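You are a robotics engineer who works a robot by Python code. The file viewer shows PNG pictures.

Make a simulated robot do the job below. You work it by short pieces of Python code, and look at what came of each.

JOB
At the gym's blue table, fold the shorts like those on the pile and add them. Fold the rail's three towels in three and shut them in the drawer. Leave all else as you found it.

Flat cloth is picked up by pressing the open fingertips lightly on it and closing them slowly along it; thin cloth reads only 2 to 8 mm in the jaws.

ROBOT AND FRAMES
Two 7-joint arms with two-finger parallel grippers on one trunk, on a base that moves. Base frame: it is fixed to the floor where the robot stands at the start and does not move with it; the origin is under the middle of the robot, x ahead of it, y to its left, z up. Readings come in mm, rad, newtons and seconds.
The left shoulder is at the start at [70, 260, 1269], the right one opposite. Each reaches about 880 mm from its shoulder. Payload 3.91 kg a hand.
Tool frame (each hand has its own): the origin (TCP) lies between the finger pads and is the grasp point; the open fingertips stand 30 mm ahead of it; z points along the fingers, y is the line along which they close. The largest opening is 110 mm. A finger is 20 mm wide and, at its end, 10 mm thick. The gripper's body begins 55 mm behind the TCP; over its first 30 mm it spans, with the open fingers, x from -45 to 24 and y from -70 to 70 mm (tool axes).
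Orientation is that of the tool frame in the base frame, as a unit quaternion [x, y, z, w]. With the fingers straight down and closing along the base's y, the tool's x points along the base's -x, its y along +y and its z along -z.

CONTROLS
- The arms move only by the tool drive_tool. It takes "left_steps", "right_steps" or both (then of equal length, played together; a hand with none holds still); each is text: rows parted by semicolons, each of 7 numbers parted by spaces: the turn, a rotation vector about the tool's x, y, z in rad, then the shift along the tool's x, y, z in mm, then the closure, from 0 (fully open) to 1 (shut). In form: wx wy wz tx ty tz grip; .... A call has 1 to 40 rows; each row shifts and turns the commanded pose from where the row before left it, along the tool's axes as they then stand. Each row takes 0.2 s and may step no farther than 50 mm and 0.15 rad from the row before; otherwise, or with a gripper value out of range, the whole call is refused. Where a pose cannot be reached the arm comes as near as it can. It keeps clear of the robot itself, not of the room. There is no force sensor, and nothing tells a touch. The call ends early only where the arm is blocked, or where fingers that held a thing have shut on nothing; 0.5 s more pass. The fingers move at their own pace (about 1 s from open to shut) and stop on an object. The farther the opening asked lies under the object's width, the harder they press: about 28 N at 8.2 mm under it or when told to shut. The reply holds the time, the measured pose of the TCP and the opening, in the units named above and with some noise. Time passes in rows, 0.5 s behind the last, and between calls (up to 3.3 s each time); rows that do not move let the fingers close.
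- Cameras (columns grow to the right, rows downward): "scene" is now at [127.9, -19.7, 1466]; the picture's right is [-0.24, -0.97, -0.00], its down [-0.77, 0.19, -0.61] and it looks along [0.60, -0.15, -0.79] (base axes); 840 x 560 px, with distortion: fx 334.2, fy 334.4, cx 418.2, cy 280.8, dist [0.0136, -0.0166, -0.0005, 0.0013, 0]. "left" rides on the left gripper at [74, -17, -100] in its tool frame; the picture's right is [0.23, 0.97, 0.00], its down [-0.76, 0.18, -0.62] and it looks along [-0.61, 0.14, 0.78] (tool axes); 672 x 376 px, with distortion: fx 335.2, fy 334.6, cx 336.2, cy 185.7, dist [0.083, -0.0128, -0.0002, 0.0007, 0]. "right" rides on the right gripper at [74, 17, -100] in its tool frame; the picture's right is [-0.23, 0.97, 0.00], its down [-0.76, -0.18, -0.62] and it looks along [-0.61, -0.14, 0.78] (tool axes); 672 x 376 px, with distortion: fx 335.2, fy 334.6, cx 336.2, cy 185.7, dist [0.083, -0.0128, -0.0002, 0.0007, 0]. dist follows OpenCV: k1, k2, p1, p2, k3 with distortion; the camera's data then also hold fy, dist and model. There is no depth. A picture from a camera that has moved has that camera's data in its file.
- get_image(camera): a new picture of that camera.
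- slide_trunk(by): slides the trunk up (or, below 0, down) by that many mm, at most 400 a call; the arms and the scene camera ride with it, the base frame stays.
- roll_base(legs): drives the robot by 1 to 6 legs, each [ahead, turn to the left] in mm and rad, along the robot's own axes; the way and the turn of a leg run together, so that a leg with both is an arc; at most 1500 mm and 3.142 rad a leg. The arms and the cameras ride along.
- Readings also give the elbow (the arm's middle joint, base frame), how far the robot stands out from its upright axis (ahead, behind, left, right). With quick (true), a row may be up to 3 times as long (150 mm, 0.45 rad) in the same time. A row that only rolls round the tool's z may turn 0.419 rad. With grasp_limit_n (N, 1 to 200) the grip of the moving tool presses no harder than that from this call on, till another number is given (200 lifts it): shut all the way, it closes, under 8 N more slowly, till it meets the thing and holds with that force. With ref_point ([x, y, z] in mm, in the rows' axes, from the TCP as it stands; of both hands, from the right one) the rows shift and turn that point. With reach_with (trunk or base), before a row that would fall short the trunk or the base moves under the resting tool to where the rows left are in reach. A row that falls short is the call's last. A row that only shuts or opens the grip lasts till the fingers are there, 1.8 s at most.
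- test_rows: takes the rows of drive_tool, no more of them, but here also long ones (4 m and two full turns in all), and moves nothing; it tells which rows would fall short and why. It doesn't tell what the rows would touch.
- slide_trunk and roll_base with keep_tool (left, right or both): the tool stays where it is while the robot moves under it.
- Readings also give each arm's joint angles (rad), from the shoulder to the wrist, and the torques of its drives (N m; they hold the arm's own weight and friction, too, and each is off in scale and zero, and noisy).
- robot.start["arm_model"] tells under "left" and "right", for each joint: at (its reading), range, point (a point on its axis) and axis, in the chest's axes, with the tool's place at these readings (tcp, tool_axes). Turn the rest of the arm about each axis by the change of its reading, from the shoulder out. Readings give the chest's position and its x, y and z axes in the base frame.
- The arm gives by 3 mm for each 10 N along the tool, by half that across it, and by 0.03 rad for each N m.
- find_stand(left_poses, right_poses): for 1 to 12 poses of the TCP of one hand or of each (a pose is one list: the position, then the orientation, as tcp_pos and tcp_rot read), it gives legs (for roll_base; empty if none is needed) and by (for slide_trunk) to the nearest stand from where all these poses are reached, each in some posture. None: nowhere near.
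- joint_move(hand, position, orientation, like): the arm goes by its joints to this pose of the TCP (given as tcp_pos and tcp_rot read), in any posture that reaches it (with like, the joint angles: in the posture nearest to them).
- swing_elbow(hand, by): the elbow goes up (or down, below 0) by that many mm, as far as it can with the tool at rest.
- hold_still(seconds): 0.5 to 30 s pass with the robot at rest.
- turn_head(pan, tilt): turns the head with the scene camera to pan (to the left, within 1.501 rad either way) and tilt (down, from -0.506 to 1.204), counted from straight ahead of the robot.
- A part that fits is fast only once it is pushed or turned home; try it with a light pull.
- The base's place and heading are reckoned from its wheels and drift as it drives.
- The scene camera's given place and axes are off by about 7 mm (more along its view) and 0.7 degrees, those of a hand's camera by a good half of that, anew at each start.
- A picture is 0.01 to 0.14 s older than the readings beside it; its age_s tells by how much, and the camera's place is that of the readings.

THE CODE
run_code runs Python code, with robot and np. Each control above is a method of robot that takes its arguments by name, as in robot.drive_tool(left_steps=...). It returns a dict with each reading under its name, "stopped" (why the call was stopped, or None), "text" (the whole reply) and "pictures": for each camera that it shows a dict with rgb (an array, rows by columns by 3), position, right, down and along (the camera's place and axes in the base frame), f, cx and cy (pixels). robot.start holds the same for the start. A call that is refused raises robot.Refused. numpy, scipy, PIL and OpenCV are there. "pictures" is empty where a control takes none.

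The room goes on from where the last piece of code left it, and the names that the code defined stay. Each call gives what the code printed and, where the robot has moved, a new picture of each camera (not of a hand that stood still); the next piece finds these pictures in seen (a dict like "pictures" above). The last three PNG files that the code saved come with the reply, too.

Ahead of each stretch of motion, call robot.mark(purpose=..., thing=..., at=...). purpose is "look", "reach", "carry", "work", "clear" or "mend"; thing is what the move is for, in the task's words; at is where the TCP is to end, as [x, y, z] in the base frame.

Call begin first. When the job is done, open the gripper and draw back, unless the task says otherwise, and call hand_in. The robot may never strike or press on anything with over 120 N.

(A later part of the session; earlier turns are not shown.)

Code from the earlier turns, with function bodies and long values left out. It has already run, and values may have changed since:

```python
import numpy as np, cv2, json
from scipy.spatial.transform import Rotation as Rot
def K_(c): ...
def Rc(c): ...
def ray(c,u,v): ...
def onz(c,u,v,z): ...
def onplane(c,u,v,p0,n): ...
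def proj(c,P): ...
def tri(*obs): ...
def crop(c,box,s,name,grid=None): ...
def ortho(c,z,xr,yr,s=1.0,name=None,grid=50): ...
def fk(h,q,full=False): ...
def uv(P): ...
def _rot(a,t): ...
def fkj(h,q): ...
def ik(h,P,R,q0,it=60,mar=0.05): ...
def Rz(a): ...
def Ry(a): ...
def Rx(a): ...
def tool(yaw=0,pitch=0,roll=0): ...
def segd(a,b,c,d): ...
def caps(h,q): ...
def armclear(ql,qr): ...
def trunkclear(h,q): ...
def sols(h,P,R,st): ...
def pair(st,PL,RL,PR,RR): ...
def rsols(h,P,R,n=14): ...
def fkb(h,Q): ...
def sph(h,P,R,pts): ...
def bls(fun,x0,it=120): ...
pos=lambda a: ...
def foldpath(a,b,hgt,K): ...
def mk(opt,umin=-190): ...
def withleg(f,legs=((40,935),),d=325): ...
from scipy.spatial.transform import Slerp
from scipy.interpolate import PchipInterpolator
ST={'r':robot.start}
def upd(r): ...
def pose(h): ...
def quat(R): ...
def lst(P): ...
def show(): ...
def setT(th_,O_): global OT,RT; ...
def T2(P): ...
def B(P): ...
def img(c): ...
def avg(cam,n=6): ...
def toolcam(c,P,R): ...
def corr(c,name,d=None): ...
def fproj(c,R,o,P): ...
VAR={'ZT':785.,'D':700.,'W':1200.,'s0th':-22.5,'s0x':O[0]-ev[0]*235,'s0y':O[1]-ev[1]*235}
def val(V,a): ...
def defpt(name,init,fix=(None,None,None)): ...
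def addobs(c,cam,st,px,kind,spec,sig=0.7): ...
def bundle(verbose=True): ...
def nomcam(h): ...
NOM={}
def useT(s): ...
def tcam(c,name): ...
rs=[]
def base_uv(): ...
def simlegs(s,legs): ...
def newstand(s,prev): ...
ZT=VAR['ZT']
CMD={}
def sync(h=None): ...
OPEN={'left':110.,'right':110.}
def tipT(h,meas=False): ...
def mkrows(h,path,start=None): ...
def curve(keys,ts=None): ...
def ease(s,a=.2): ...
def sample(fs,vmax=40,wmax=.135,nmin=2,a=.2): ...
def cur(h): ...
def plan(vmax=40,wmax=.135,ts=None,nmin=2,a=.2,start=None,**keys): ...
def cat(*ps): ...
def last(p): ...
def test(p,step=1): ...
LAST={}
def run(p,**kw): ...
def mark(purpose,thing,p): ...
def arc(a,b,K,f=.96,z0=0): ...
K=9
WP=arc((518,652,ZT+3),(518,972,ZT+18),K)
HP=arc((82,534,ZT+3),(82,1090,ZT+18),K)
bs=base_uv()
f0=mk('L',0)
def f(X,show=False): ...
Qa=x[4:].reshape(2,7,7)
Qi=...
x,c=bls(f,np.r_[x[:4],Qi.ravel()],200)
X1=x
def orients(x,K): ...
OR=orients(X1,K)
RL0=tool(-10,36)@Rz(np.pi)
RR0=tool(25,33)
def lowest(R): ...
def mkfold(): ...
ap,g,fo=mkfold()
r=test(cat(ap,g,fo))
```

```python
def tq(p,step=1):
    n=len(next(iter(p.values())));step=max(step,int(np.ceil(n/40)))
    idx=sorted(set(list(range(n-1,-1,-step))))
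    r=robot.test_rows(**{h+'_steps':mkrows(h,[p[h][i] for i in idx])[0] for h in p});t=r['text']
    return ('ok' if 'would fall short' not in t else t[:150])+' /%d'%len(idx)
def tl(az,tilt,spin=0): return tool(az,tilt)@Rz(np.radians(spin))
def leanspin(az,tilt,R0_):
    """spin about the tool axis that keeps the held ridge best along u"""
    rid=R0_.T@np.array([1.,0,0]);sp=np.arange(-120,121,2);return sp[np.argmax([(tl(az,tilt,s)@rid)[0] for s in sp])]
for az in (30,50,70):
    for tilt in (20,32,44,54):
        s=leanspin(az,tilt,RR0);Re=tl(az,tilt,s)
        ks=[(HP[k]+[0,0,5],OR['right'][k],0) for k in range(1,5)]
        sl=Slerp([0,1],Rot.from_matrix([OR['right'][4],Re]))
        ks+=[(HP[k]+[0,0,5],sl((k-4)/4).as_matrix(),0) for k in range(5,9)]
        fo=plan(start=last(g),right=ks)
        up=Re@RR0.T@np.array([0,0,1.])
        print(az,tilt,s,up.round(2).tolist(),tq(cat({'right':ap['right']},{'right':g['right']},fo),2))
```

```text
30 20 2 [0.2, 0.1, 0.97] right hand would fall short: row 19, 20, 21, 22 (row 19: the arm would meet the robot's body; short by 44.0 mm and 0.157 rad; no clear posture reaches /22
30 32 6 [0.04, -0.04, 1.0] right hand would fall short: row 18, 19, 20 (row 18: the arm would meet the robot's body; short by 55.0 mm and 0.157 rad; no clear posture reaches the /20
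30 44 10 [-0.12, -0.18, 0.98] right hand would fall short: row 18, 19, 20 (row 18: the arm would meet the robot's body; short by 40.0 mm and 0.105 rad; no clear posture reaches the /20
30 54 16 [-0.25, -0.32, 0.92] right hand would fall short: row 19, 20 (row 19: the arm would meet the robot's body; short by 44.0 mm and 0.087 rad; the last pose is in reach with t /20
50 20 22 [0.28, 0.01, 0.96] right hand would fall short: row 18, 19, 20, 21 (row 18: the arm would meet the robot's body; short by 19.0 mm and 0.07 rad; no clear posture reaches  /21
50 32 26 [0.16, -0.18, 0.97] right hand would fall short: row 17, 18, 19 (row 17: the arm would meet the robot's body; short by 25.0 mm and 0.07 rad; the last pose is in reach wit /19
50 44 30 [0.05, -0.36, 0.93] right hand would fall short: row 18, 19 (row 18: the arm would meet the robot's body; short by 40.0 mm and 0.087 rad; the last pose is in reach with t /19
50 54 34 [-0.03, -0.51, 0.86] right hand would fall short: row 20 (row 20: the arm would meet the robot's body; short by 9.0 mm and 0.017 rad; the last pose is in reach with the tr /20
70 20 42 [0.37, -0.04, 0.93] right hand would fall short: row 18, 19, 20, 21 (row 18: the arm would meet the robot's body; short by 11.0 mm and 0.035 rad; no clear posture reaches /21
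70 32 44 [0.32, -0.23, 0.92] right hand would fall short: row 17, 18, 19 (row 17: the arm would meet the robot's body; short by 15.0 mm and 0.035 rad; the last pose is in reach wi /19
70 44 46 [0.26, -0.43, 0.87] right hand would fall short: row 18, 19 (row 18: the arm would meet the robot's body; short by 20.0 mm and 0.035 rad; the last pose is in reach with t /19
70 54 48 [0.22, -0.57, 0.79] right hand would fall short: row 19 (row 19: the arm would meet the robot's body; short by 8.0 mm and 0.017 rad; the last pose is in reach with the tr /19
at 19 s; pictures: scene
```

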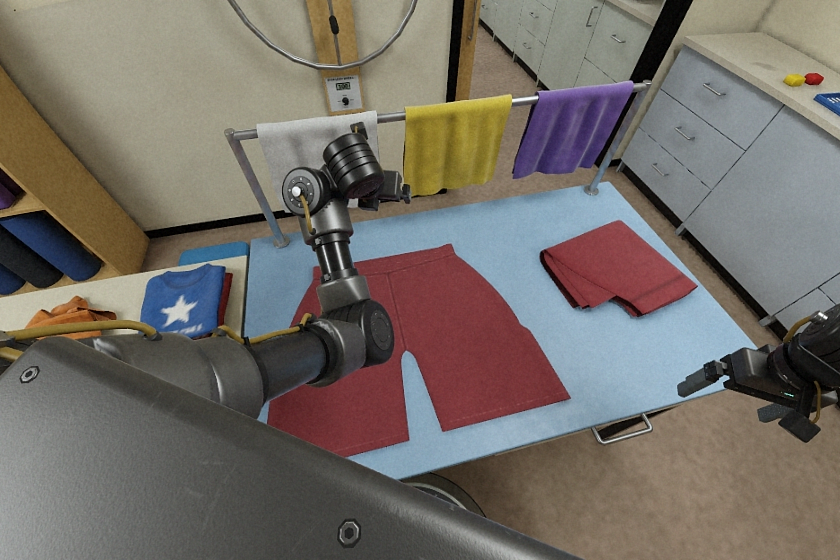

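```python
RL0=tool(-10,36)@Rz(np.pi);RR0=tool(10,28)
GW=np.array([517,629,ZT]);GH=np.array([84,513,ZT])
ap=plan(left=[(GW+[-8,12,120],RL0,60),(GW+[0,0,38],RL0,38)],right=[(GH+[-15,-25,100],RR0,60),(GH+[0,0,38],RR0,38)],ts=[0,2.3,3.2])
g={'left':[(GW+[0,0,3],RL0,38),(WP[0]+[0,0,3],RL0,0)],'right':[(GH+[0,0,3],RR0,38),(HP[0]+[0,0,3],RR0,0)]}
RRm=tl(55,68,30)
sl=Slerp([0,1],Rot.from_matrix([RR0,RRm]))
fo=plan(start=last(g),left=[(WP[k]+[0,0,5],RL0,0) for k in range(1,5)],right=[(HP[k]+[0,0,5],sl(k/4).as_matrix(),0) for k in range(1,5)])
t=tq(cat(ap,g,fo));print(t)
if t.startswith('ok'):
    mark('reach','shorts',ap);run(ap)
```

```text
ok /33
left tip [516.9 629.3 833.9] err [-0.1  0.3  0.7] rot err 0.005 open 38.1 q [0.93, 0.07, -1.07, 0.7, -0.38, -0.98, -1.49] elbow [ 266.9  909.8 1124. ]
right tip [ 84.4 513.1 833.9] err [0.4 0.1 0.8] rot err 0.005 open 38.1 q [1.13, 0.73, -1.95, 1.96, -0.45, -0.65, 1.61] elbow [-190.1  311.9 1200. ]
rows 18 t 22.8 chest z 1338.1
at 23 s; pictures: scene, right, left
```

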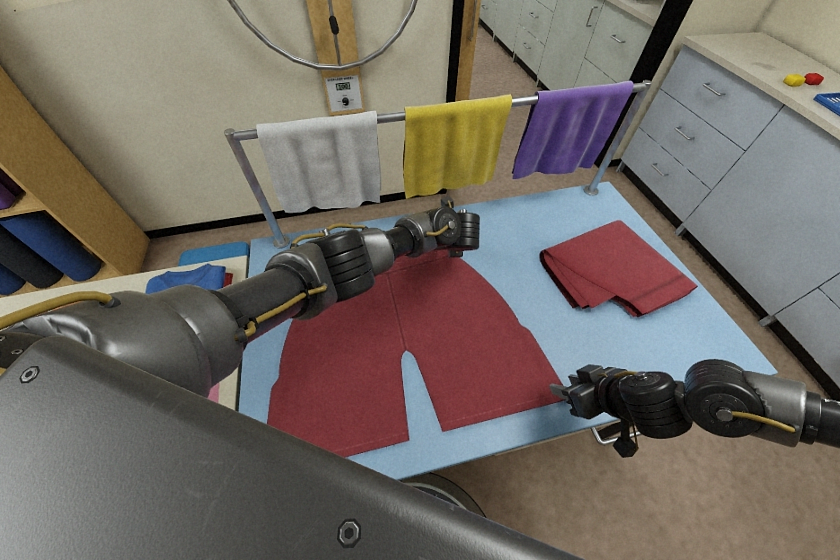

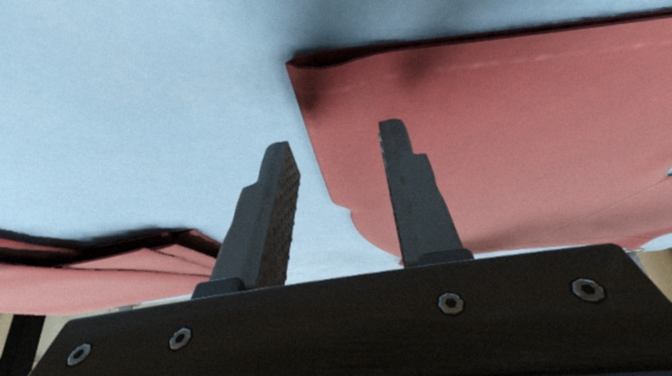

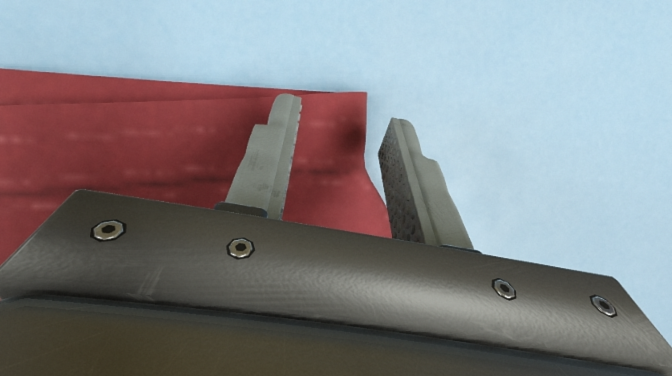

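```python
L4=avg('left',3);R4=avg('right',3)
crop(L4,(250,70,450,200),5,'a.png',10);crop(R4,(250,30,450,200),5,'b.png',10)
for h,c in(('left',L4),('right',R4)):
    print(h,proj(corr(NOM[h],h),[[10,-19,30],[-10,-19,30],[10,19,30],[-10,19,30]]))
print(proj(tcam(L4,'left'),[[VAR['wR'+a] for a in 'uvz']]),proj(tcam(R4,'right'),[[VAR['hRo'+a] for a in 'uvz']]))
```

```text
left [[302.4  96.8]
 [295.1 137.8]
 [389.8 115.8]
 [375.7 153.9]]
right [[288.2 139.2]
 [301.6 175.4]
 [375.9 121.5]
 [382.5 160.5]]
[[363.8  90.2]] [[283.4  60.5]]
at 23 s; pictures: a.png, b.png
```

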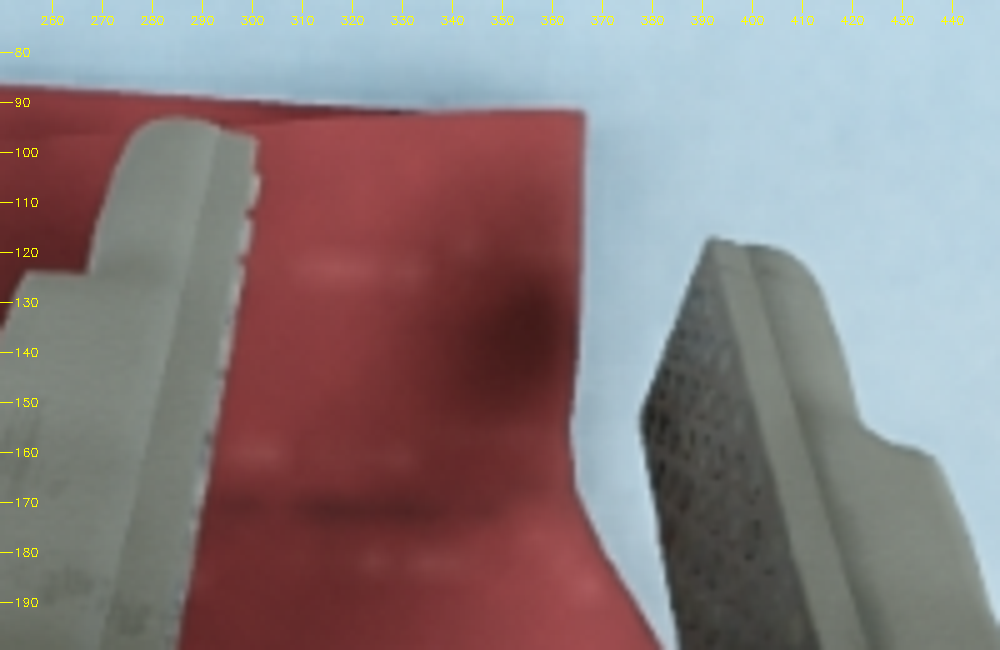

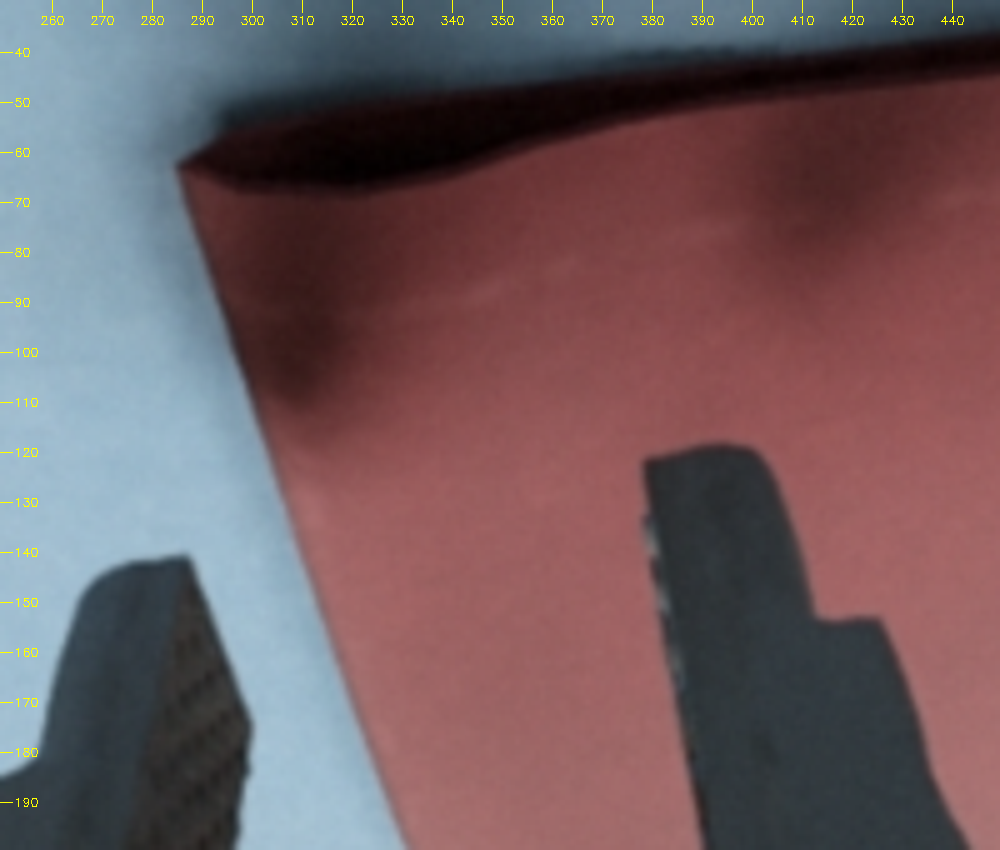

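```python
addobs(L4,'left','s2',(366.3,91.8),'pt','wR',1);addobs(R4,'right','s2',(285,62.7),'pt','hRo',1)
for h,l in(('left',[((301,97),(10,-19.3,30)),((392,116.8),(10,19.3,30)),((377.7,153),(-10,19.3,30))]),('right',[((287,140.5),(10,-19.3,30)),((300,175),(-10,-19.3,30)),((378,121.5),(10,19.3,30))])):
    for p,P in l: addobs(NOM[h],h,None,p,'abs',np.array(P,float),1.3)
oldT=(RT.copy(),OT.copy());bundle(False);useT('s2');ZT=VAR['ZT']
print({k:round(VAR[k],1) for k in VAR if k[:2] in('ZT','ZS','wR','hR','wL','hL','cr','wC')})
print('edge',onz(tcam(L4,'left'),363.5,150,ZT+8),onz(tcam(R4,'right'),305,120,ZT+6))
GW=np.array([517,VAR['wRv']+16,ZT+lowest(RL0)+2.0]);GH=np.array([84,VAR['hRov']+18,ZT+lowest(RR0)+2.0])
p=plan(left=[(GW,RL0,38)],right=[(GH,RR0,38)],vmax=12,a=.3)
tq0={h:ST['r'][h+'_joint torques'] for h in p}
mark('reach','shorts',p);run(p)
for h in p: print(tq0[h],ST['r'][h+'_joint torques'])
```

```text
{'ZT': np.float64(795.2), 'hLu': np.float64(-26.8), 'hLv': np.float64(425.1), 'hLz': np.float64(703.2), 'hRv': np.float64(299.1), 'ZS': np.float64(799.3), 'cru': np.float64(249.7), 'crv': np.float64(811.4), 'hLiu': np.float64(60.5), 'hLiv': np.float64(846.1), 'hRiu': np.float64(60.3), 'hRiv': np.float64(777.3), 'hLou': np.float64(61.4), 'hLov': np.float64(1129.1), 'hLoz': np.float64(802.4), 'wRu': np.float64(538.3), 'wRv': np.float64(612.9), 'wRz': np.float64(806.2), 'wLu': np.float64(540.4), 'wLv': np.float64(1004.0), 'wLz': np.float64(812.4), 'hRou': np.float64(59.1), 'hRov': np.float64(495.4), 'hRoz': np.float64(805.7), 'wCu': np.float64(479.4), 'wCv': np.float64(811.2)}
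edge [508.1 612.7 803.2] [105.3 498.7 801.2]
left tip [516.8 628.6 808.6] err [-0.2 -0.3  5.5] rot err 0.004 open 38.1 q [0.94, 0.0, -1.11, 0.52, -0.3, -0.87, -1.53] elbow [ 252.1  888.9 1125. ]
right tip [ 84.2 514.3 807.1] err [0.2 0.8 5.2] rot err 0.007 open 37.7 q [1.08, 0.71, -1.97, 1.88, -0.36, -0.62, 1.54] elbow [-188.4  318.3 1185. ]
rows 4 t 24.1 chest z 1338.4
[23.14, -2.99, 5.9, 5.46, 1.5, -0.04, -0.06] [16.27, -2.75, 3.68, 3.98, -0.11, 0.04, 0.06]
[20.57, 4.51, 6.26, 4.9, 0.74, -0.11, -0.06] [15.95, 4.09, 3.0, 3.08, -0.16, 0.24, -0.03]
at 24 s; pictures: scene, right, left
```

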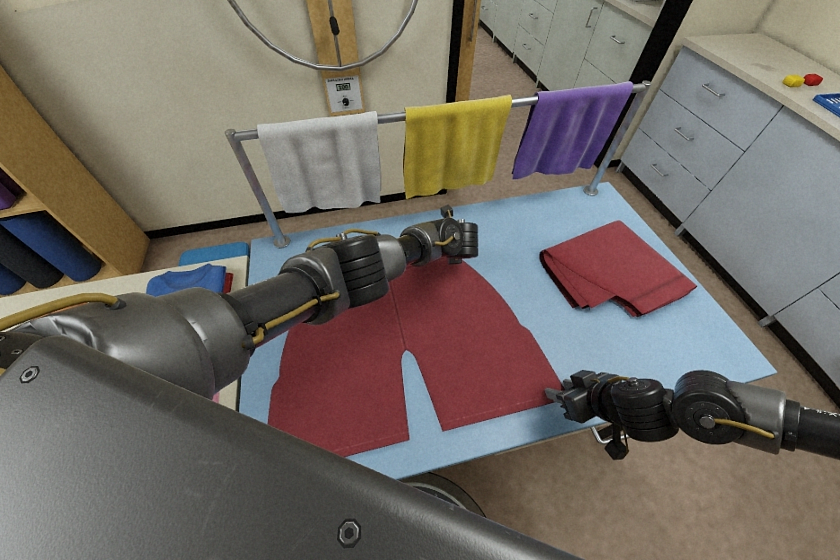

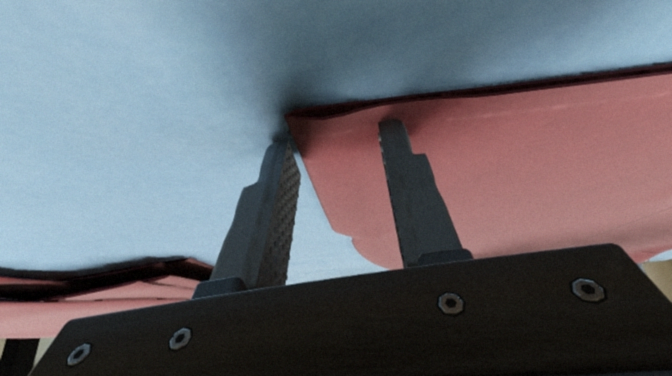

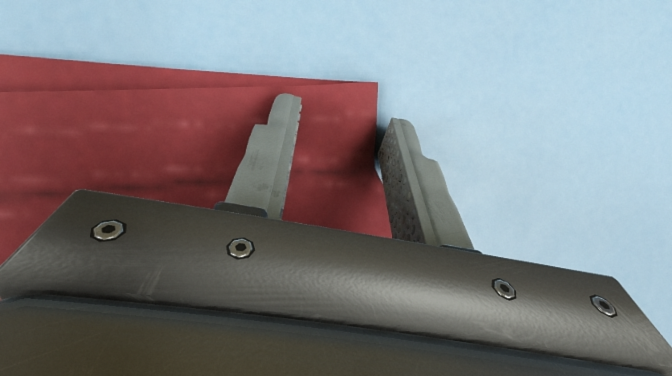

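```python
R5=avg('right',4);L5=avg('left',3)
a=dict(R5);a['rgb']=(255*(R5['rgb']/255.)**.6).astype(np.uint8)
crop(a,(240,80,450,190),7,'a.png',10);crop(L5,(250,70,450,200),5,'b.png',10)
```

```text
at 24 s; pictures: a.png, b.png
```

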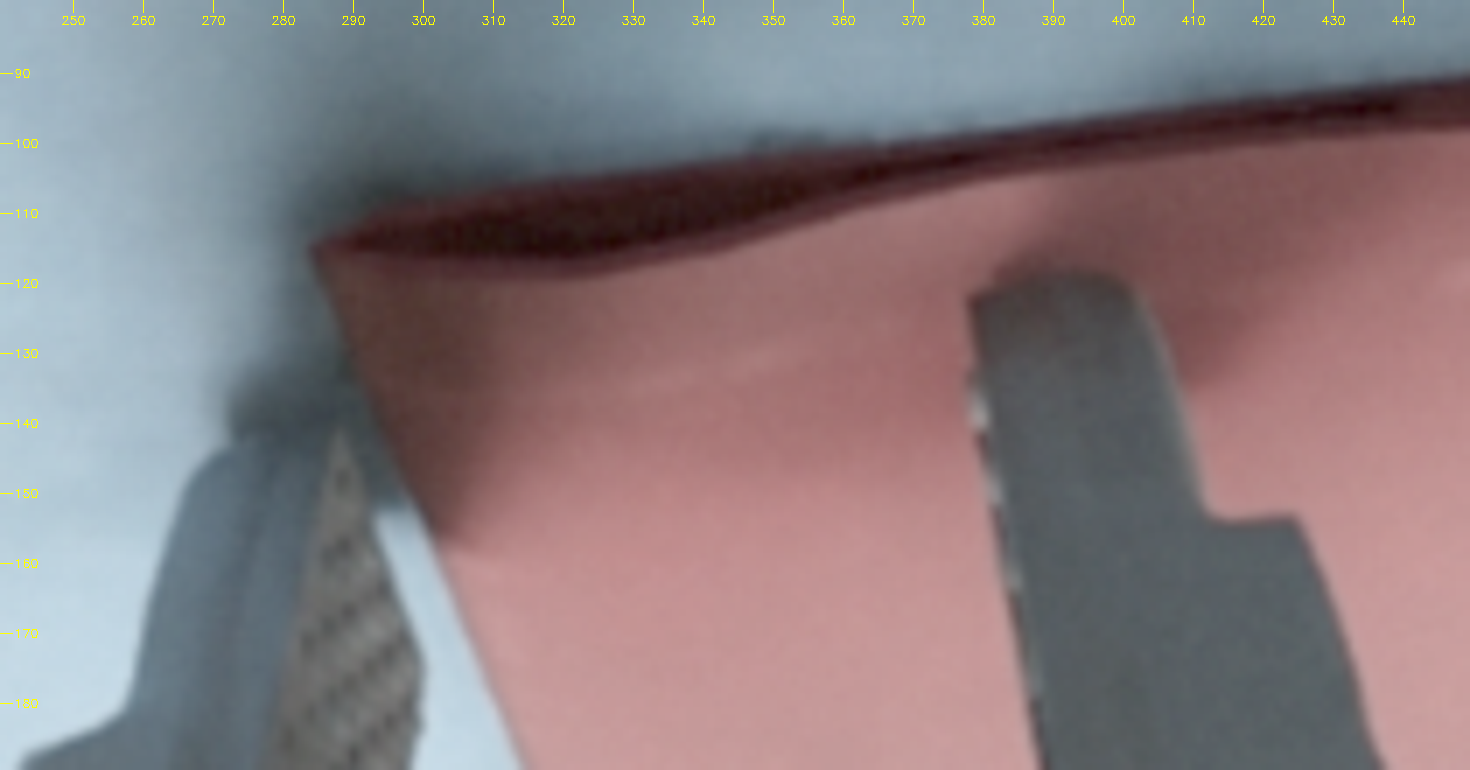

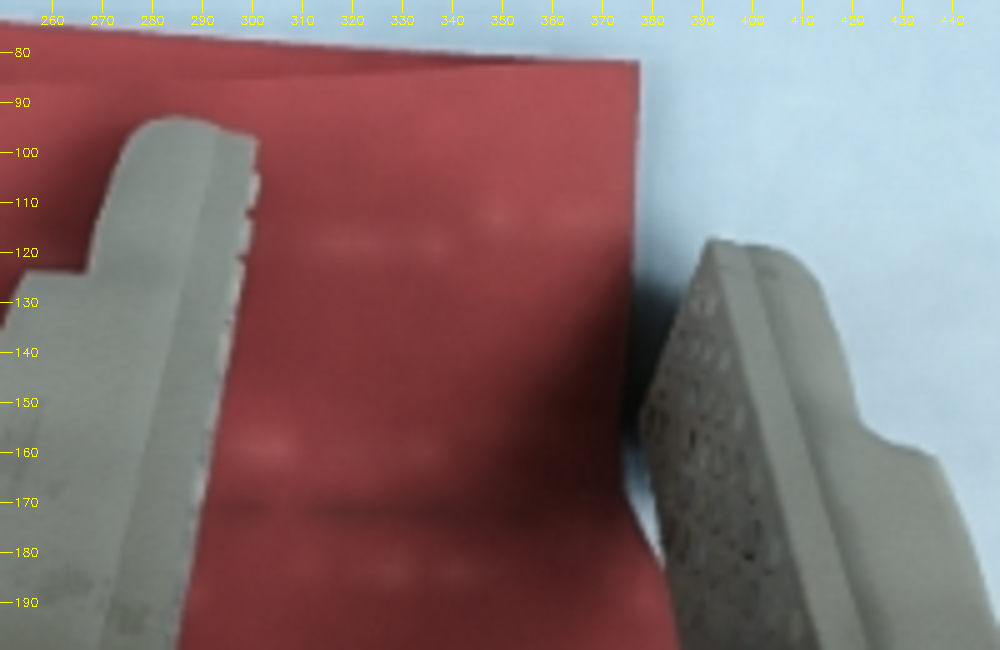

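```python
def closing(h,d,o0=None,rise=0,shift=1.0,step=5.,oend=5):
    """close slowly; d: table-frame direction in which the centre follows (toward the finger that stays)"""
    t,R,o=cur(h);y=R[:,1]*np.sign(R[:,1]@np.array(d,float));out=[]
    n=int(np.ceil((o-13)/step))
    for i,op in enumerate(list(np.linspace(o,13,n+1)[1:])+[0,0,0]):
        out.append((t+y*shift*(o-max(op,oend))/2+[0,0,rise*min(1,(i+1)/2)],R,op))
    return out
p={h:closing(h,(0,1,0),rise=2) for h in('left','right')}
mark('work','shorts',p);run(p)
```

```text
left tip [518.2 642.5 809.3] err [-1.6 -2.6  4.2] rot err 0.007 open 6.6 q [0.91, 0.08, -1.11, 0.65, -0.33, -0.91, -1.5] elbow [ 262.8  914.3 1116. ]
right tip [ 82.  529.5 807.4] err [ 0.9 -0.2  3.5] rot err 0.007 open 4.0 q [1.07, 0.69, -1.97, 1.91, -0.37, -0.68, 1.56] elbow [-183.5  322.3 1179. ]
rows 8 t 25.7 chest z 1338.1
at 26 s; pictures: scene, right, left
```

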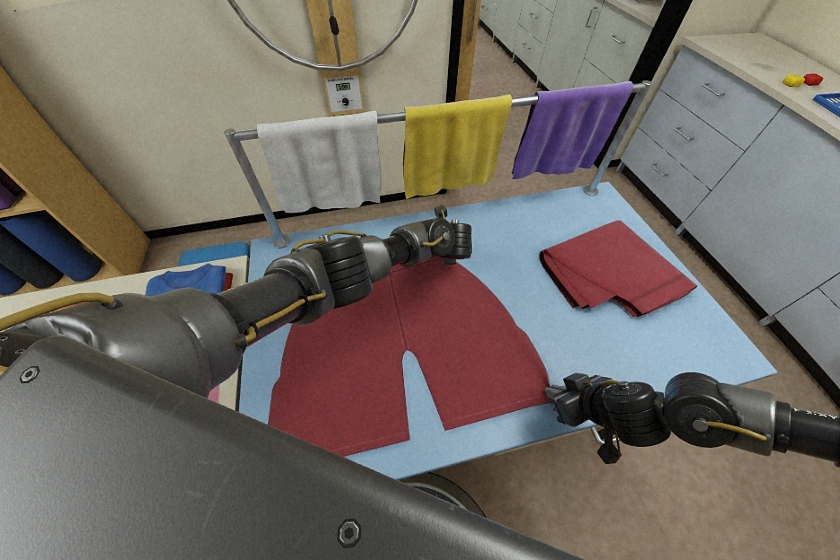

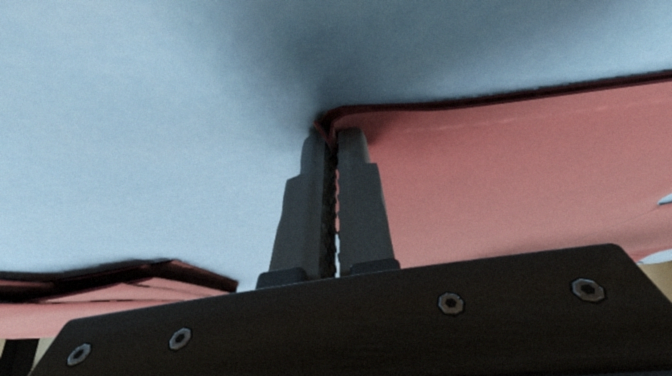

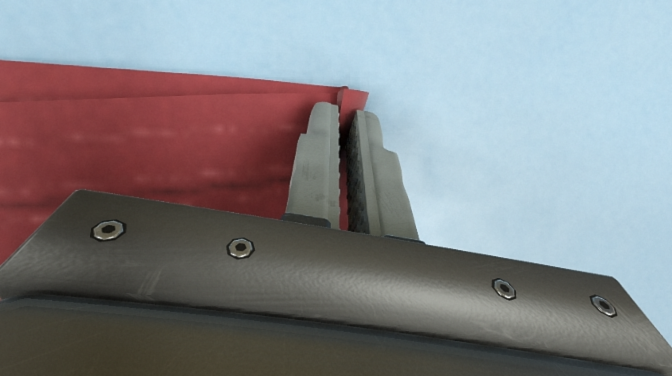

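```python
ZC=801.
K=9
WP=arc((519,644,ZC+6),(519,978,ZC+20),K,f=.95);HP=arc((82,530,ZC+5),(82,1092,ZC+20),K,f=.955)
RRm=tl(50,62,30);sl=Slerp([0,1],Rot.from_matrix([RR0,RRm]))
fo=plan(left=[(WP[k],RL0,0) for k in range(1,5)],right=[(HP[k],sl((k/4)**1.2).as_matrix(),0) for k in range(1,5)],vmax=34)
t=tq(fo);print(t,WP,HP)
if t.startswith('ok'):
    mark('work','shorts',fo);run(fo)
```

```text
ok /16 [[519.  644.  807. ]
 [519.  669.2 866.8]
 [519.  709.7 911.1]
 [519.  753.4 950.7]
 [519.  811.  972.6]
 [519.  868.6 955.6]
 [519.  912.3 919.6]
 [519.  952.8 878.7]
 [519.  978.  821. ]] [[  82.   530.   806. ]
 [  82.   571.6  906.3]
 [  82.   639.7  980.2]
 [  82.   713.5 1046.3]
 [  82.   811.  1081.9]
 [  82.   908.5 1051.5]
 [  82.   982.3  989.4]
 [  82.  1050.4  919.1]
 [  82.  1092.   821. ]]
left tip [519.  811.3 972.8] err [0.  0.3 0.1] rot err 0.003 open 4.8 q [0.55, 0.18, 0.02, 1.63, -1.18, -1.63, -1.63] elbow [ 227.9 1019.8 1037. ]
right tip [  82.7  810.6 1082.8] err [ 0.7 -0.4  1. ] rot err 0.005 open 2.3 q [1.17, 0.45, -1.73, 2.5, -0.35, -0.76, 1.88] elbow [ -89.2  358.4 1195. ]
rows 16 t 29.4 chest z 1338.0
at 30 s; pictures: scene, right, left
```

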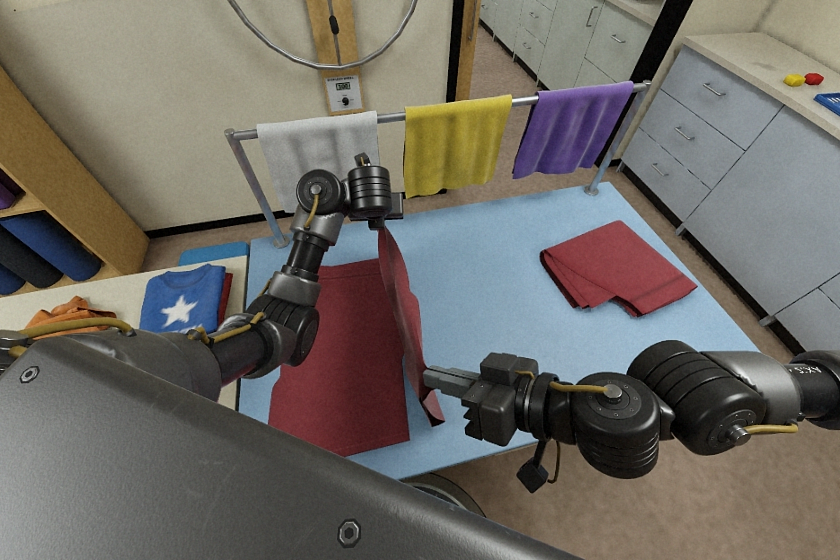

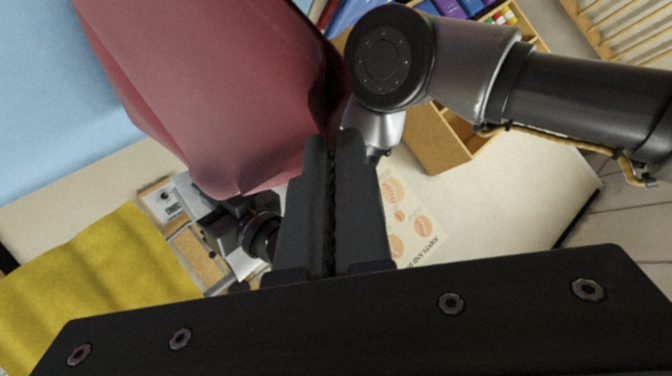

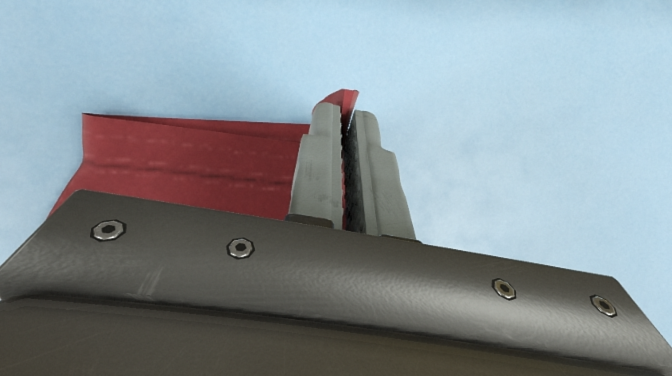

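```python
S6=avg('scene',4);R6=avg('right',4);L6=avg('left',3)
crop(S6,(330,200,500,460),4.5,'a.png',10)
a=dict(R6);a['rgb']=(255*(R6['rgb']/255.)**.6).astype(np.uint8);crop(a,(160,0,420,230),4.5,'b.png',10);crop(L6,(270,70,420,200),6,'c.png',10)
print(ST['r']['left_opening'],ST['r']['right_opening'])
```

```text
4.8 2.3
at 31 s; pictures: a.png, b.png, c.png
```

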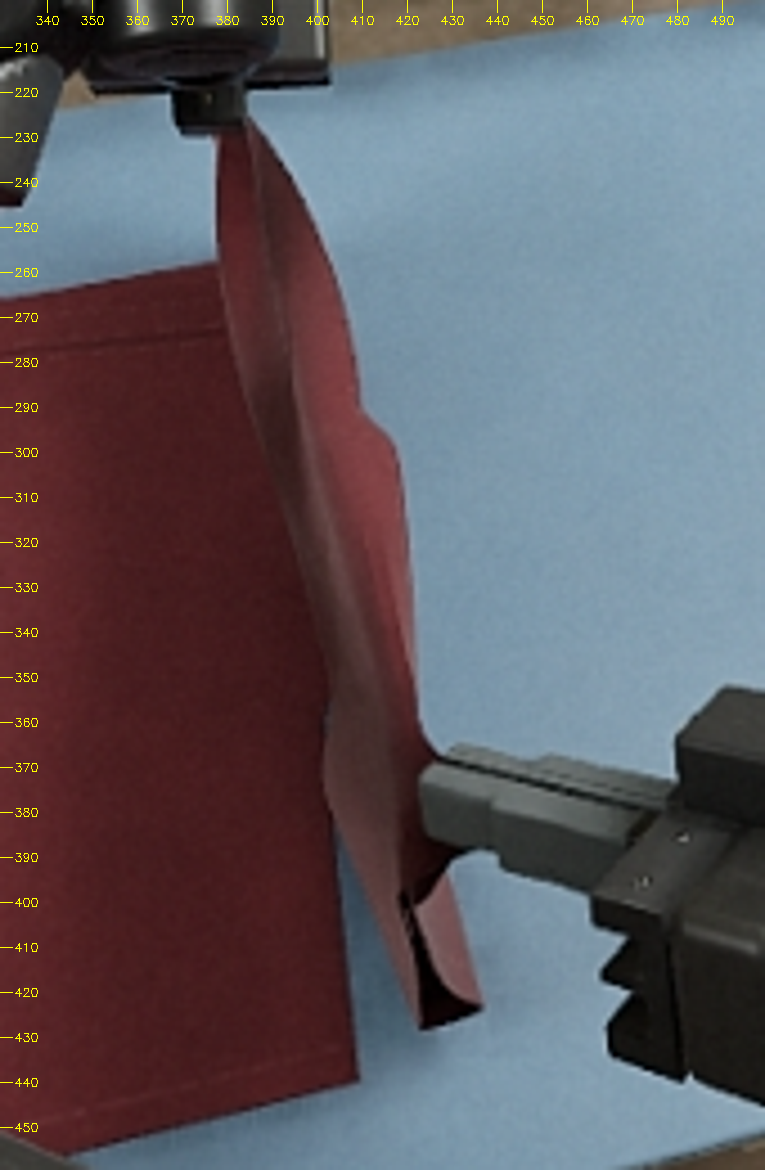

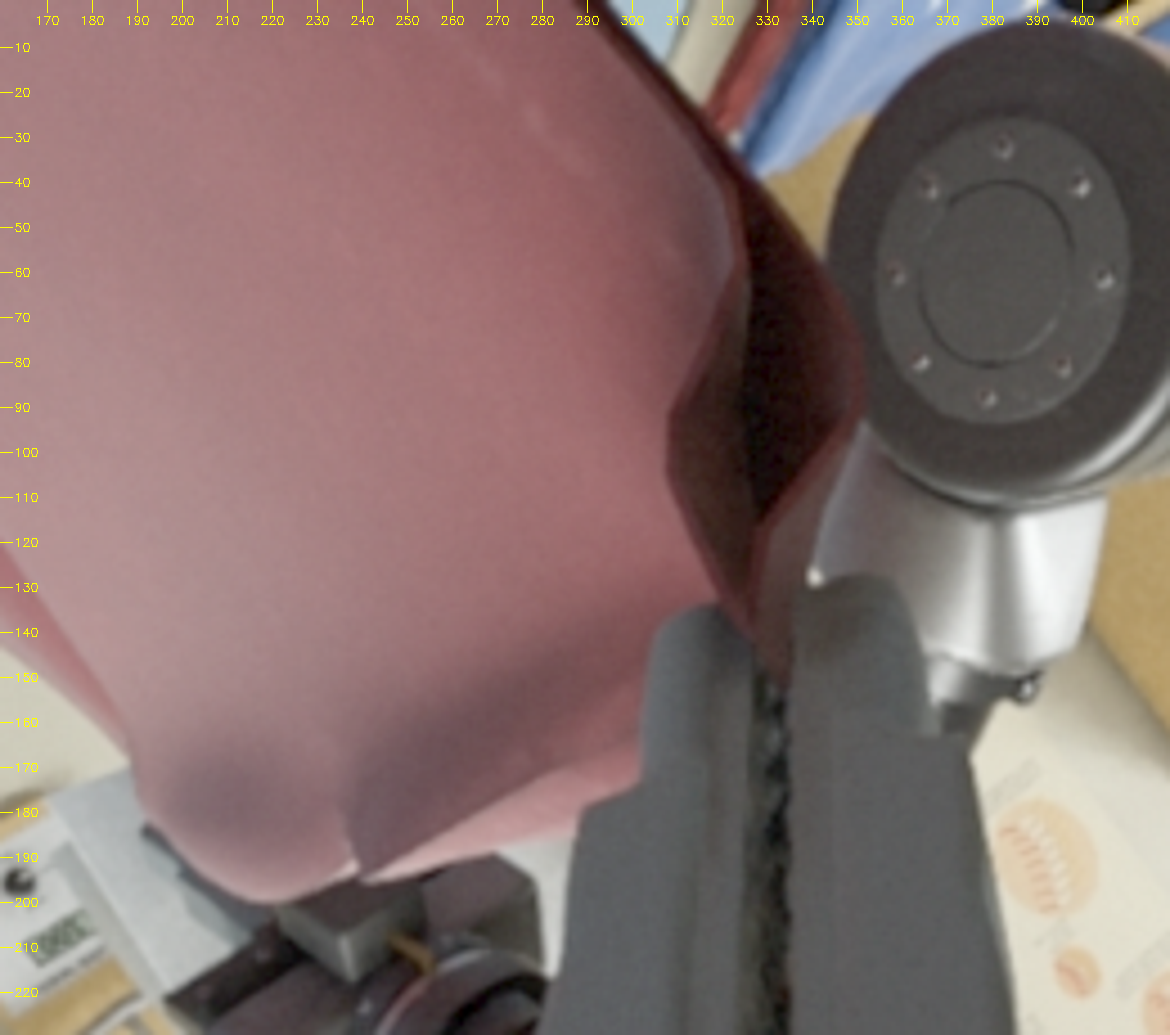

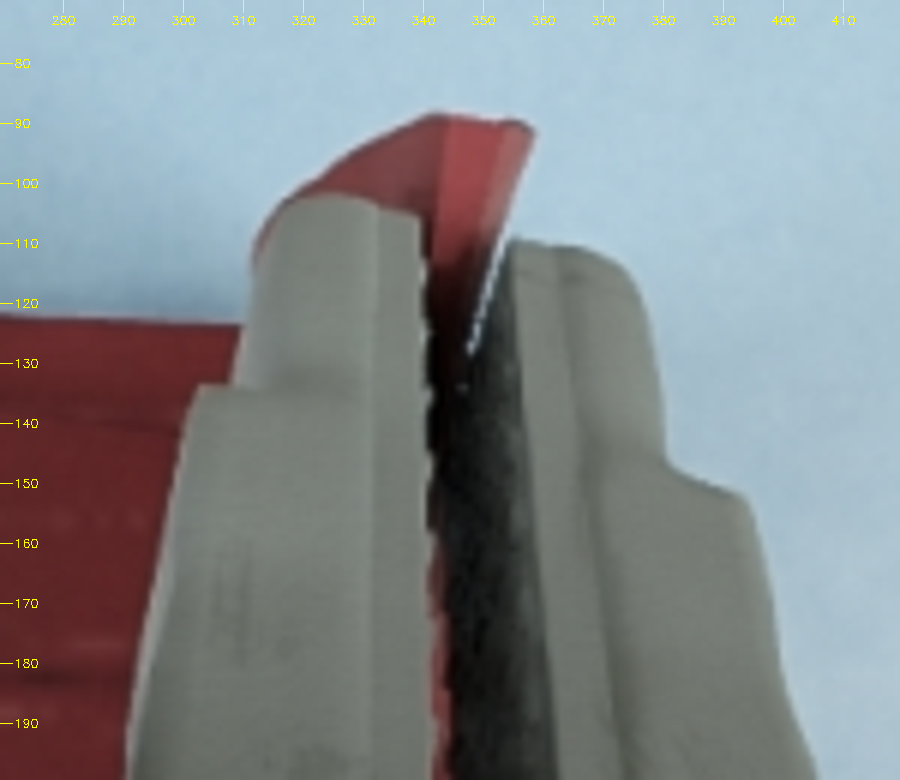

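```python
def rotpath(p,dpsi,dz=0,shift=(0,0)):
    c=np.r_[base_uv()[:2],0];Q=Rz(-np.radians(dpsi))
    return {h:[(c+Q@(t-c-[shift[0],shift[1],dz]),Q@R,o) for t,R,o in p[h]] for h in p}
def turnpath(dpsi,n=4,hs=('left','right'),dz=0):
    return cat(*[rotpath({h:[cur(h)] for h in hs},dpsi*(i+1)/n,dz*(i+1)/n) for i in range(n)])
WP=arc((519,640,ZC+6),(519,984,ZC+16),K,f=.93);HP=arc((80,514,ZC+5),(80,1108,ZC+16),K,f=.93)
def second(RLe,RRe):
    sl=Slerp([0,1],Rot.from_matrix([RRm,RRe]));s2=Slerp([0,1],Rot.from_matrix([RL0,RLe]))
    return plan(left=[(WP[k],s2((k-4)/4).as_matrix(),0) for k in range(5,9)],right=[(HP[k],sl((k-4)/4).as_matrix(),0) for k in range(5,9)],vmax=34)
RLe=tool(-10,36,-25)@Rz(np.pi)
for dpsi in (25,34,42):
    for az,tilt in ((0,10),(30,20),(50,30),(60,40)):
        RRe=tl(az,tilt,leanspin(az,tilt,RR0))
        print(dpsi,az,tilt,tq(cat(turnpath(dpsi,8),rotpath(second(RLe,RRe),dpsi))))
```

```text
25 0 10 right hand would fall short: row 1, 2, 3, 4, 5, 6, 7, 8, 14, 15, 16, 17, 18, 19, 20, 22, 23, 24, 25 (row 1: joint 4 at its end (1 is at the shoulder); /25
25 30 20 right hand would fall short: row 1, 2, 3, 4, 5, 6, 7, 8, 15, 16, 18, 19, 20, 21, 22, 23, 24, 25 (row 1: joint 4 at its end (1 is at the shoulder); sho /25
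25 50 30 right hand would fall short: row 1, 2, 3, 4, 5, 6, 7, 8, 19, 20, 21, 22, 23, 24 (row 1: joint 4 at its end (1 is at the shoulder); short by 9.0 mm and /25
25 60 40 right hand would fall short: row 1, 2, 3, 4, 5, 6, 7, 8, 21, 22, 23, 24, 25 (row 1: joint 4 at its end (1 is at the shoulder); short by 9.0 mm and 0.0 /25
34 0 10 right hand would fall short: row 1, 2, 3, 4, 5, 6, 7, 8, 9, 10, 11, 12, 13, 14, 15, 16, 17, 18, 19, 20, 21, 22, 23, 24, 25 (row 1: joint 4 at its end  /25
34 30 20 right hand would fall short: row 1, 2, 3, 4, 5, 6, 7, 8, 9, 10, 11, 12, 13, 14, 15, 16, 17, 22, 23, 24, 25 (row 1: joint 4 at its end (1 is at the sho /25
34 50 30 right hand would fall short: row 1, 2, 3, 4, 5, 6, 7, 8, 9, 10, 11, 12, 13, 14, 15, 16 (row 1: joint 4 at its end (1 is at the shoulder); short by 16. /25
34 60 40 right hand would fall short: row 1, 2, 3, 4, 5, 6, 7, 8, 9, 10, 11, 12, 13, 14, 15, 16, 17 (row 1: joint 4 at its end (1 is at the shoulder); short by /25
42 0 10 left hand would fall short: row 8, 9, 10 (row 8: the arm would meet the robot's body; short by 27.0 mm and 0.035 rad; another posture of the arm reach /25
42 30 20 left hand would fall short: row 8, 9, 10 (row 8: the arm would meet the robot's body; short by 27.0 mm and 0.035 rad; another posture of the arm reach /25
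42 50 30 left hand would fall short: row 8, 9, 10 (row 8: the arm would meet the robot's body; short by 27.0 mm and 0.035 rad; another posture of the arm reach /25
42 60 40 left hand would fall short: row 8, 9, 10 (row 8: the arm would meet the robot's body; short by 27.0 mm and 0.035 rad; another posture of the arm reach /25
at 31 s; pictures: scene
```

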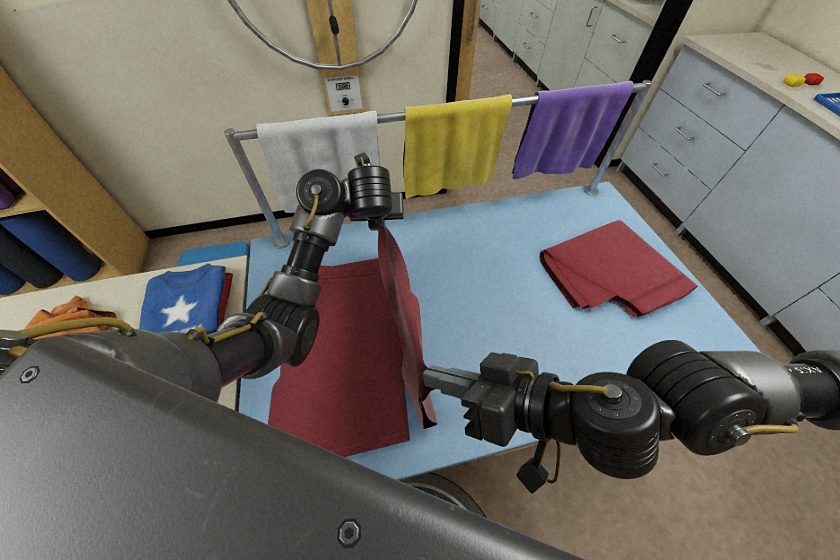

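```python
def second(RR6,RRe,RLe,k1=6):
    sl=Slerp([4,k1,8],Rot.from_matrix([RRm,RR6,RRe]));s2=Slerp([4,8],Rot.from_matrix([RL0,RLe]))
    a=plan(left=[(WP[k],s2(k).as_matrix(),0) for k in range(5,k1+1)],right=[(HP[k],sl(k).as_matrix(),0) for k in range(5,k1+1)],vmax=34)
    b=plan(start=last(a),left=[(WP[k],s2(k).as_matrix(),0) for k in range(k1+1,9)],right=[(HP[k],sl(k).as_matrix(),0) for k in range(k1+1,9)],vmax=34)
    return a,b
def turnfrom(st,dpsi,n=6): return cat(*[rotpath({h:[st[h]] for h in st},dpsi*(i+1)/n) for i in range(n)])
for k1,RR6 in ((6,tl(55,58,30)),(7,tl(58,52,35))):
  for dpsi in (15,25,34):
    for az,tilt in ((50,25),(55,35),(60,45)):
        RRe=tl(az,tilt,leanspin(az,tilt,RR0));a,b=second(RR6,RRe,RLe,k1)
        print(k1,dpsi,az,tilt,len(a['left']),tq(cat(a,turnfrom(last(a),dpsi),rotpath(b,dpsi))))
```

```text
6 15 50 25 8 right hand would fall short: row 19, 20, 21, 22, 23 (row 19: the arm would meet the robot's body; short by 8.0 mm and 0.017 rad; no clear posture reac /23
6 15 55 35 8 right hand would fall short: row 21, 22, 23 (row 21: the arm would meet the robot's body; short by 21.0 mm and 0.052 rad; the last pose is in reach wi /23
6 15 60 45 8 ok /23
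6 25 50 25 8 right hand would fall short: row 20, 21, 22, 23 (row 20: the arm would meet the robot's body; short by 20.0 mm and 0.052 rad; the last pose is in reac /23
6 25 55 35 8 right hand would fall short: row 22 (row 22: the arm would meet the robot's body; short by 9.0 mm and 0.017 rad; another posture of the arm reaches th /23
6 25 60 45 8 ok /23
6 34 50 25 8 right hand would fall short: row 18, 19, 20, 21, 22, 23 (row 18: the arm would meet the robot's body; short by 19.0 mm and 0.052 rad; the last pose is /23
6 34 55 35 8 right hand would fall short: row 23 (row 23: the arm would meet the robot's body; short by 9.0 mm and 0.017 rad; another posture of the arm reaches th /23
6 34 60 45 8 ok /23
7 15 50 25 12 right hand would fall short: row 21, 22, 23 (row 21: the arm would meet the robot's body; short by 12.0 mm and 0.052 rad; no clear posture reaches the /23
7 15 55 35 12 right hand would fall short: row 22, 23 (row 22: the arm would meet the robot's body; short by 14.0 mm and 0.052 rad; the last pose is in reach with t /23
7 15 60 45 12 ok /23
7 25 50 25 12 right hand would fall short: row 22, 23 (row 22: the arm would meet the robot's body; short by 21.0 mm and 0.105 rad; the last pose is in reach with t /23
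7 25 55 35 12 ok /23
7 25 60 45 12 ok /23
7 34 50 25 12 right hand would fall short: row 23 (row 23: the arm would meet the robot's body; short by 10.0 mm and 0.052 rad; the last pose is in reach with the t /23
7 34 55 35 12 ok /23
7 34 60 45 12 ok /23
at 31 s; pictures: scene
```

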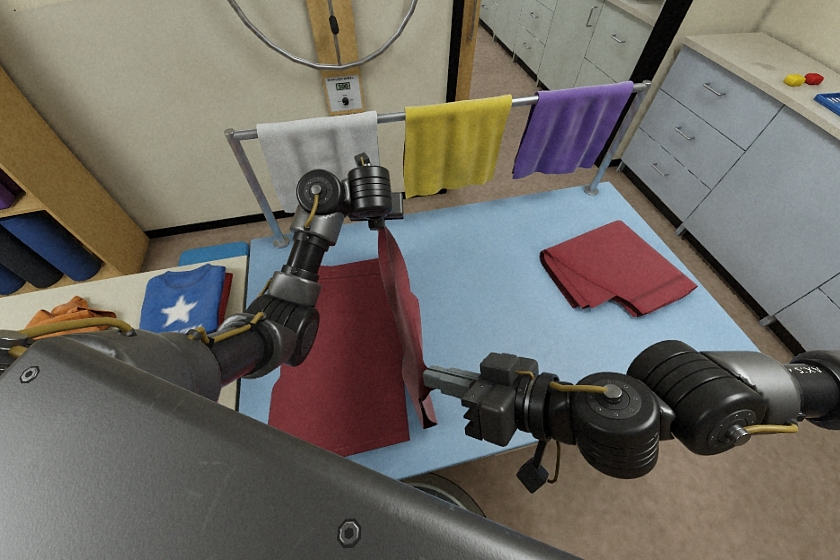

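```python
RRe=tl(55,35,leanspin(55,35,RR0));a,b=second(tl(58,52,35),RRe,RLe,7)
mark('work','shorts',a);run(a)
```

```text
left tip [518.2 956.8 876.5] err [-0.8  0.7  0.6] rot err 0.008 open 4.7 q [0.08, 0.43, 0.24, 1.71, -0.82, -0.92, -1.87] elbow [ 145.3 1188.5 1000. ]
right tip [  81.6 1061.   920.8] err [1.6 1.2 1.7] rot err 0.011 open 2.3 q [0.82, -0.24, -1.99, 1.83, -0.23, -0.87, 1.74] elbow [  -6.1  606.3 1082. ]
rows 12 t 33.6 chest z 1337.3
at 34 s; pictures: scene, right, left
```

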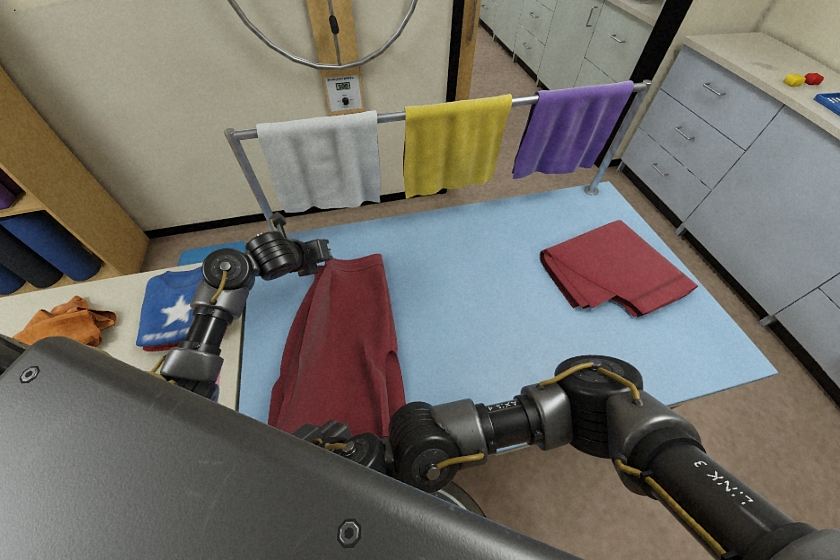

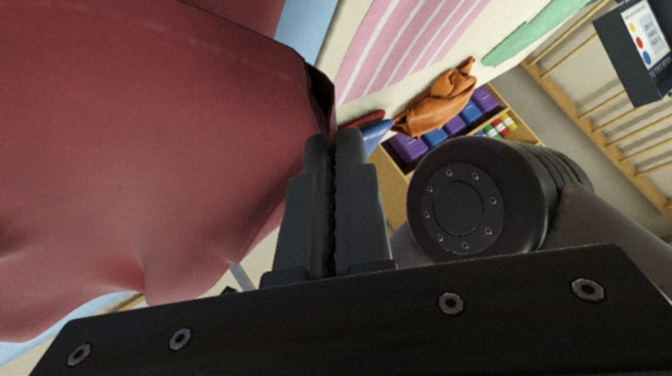

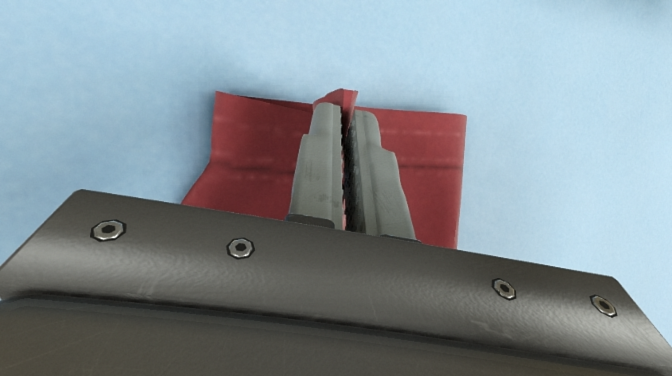

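```python
mark('work','shorts',a)
r=upd(robot.roll_base(legs=[[0,float(np.radians(33))]],keep_tool='both'));print(r['text'][:200])
upd(robot.turn_head(pan=0.0,tilt=0.98));show();print(base_uv())
for h in CMD: print(h,tipT(h)[0],tipT(h,True)[0])
```

```text
t: 39.6
left_tcp_pos: [1391.9, 237.0, 898.6]
left_tcp_rot: [0.91, -0.199, 0.277, 0.235]
left_opening: 4.7
left_joint angles: [0.611, 0.035, -0.382, 1.119, -0.525, -0.843, -2.253]
left_joint torques: [
t 40.9 base [715.8, 425.6, -0.375] chest [718.8, 429.2, 1338.3]
left tcp [1391.5  237.   898.6] uv [500.9 967.7 898.6] z [0.57, -0.36, -0.74] y [-0.17, -0.93, 0.32] open 4.7 q [0.61, 0.03, -0.38, 1.12, -0.53, -0.85, -2.25]
right tcp [1013.3  460.3  938.5] uv [  67.9 1041.5  938.5] z [0.42, 0.66, -0.62] y [-0.5, 0.74, 0.45] open 2.3 q [0.92, -0.05, -2.31, 2.06, 0.85, -1.23, 1.35]
[-197.7  903.1   -0.6]
left [519.  956.1 875.9] [518.1 957.1 876.5]
right [  80.  1059.8  919.2] [  80.6 1061.4  920. ]
at 41 s; pictures: scene
```

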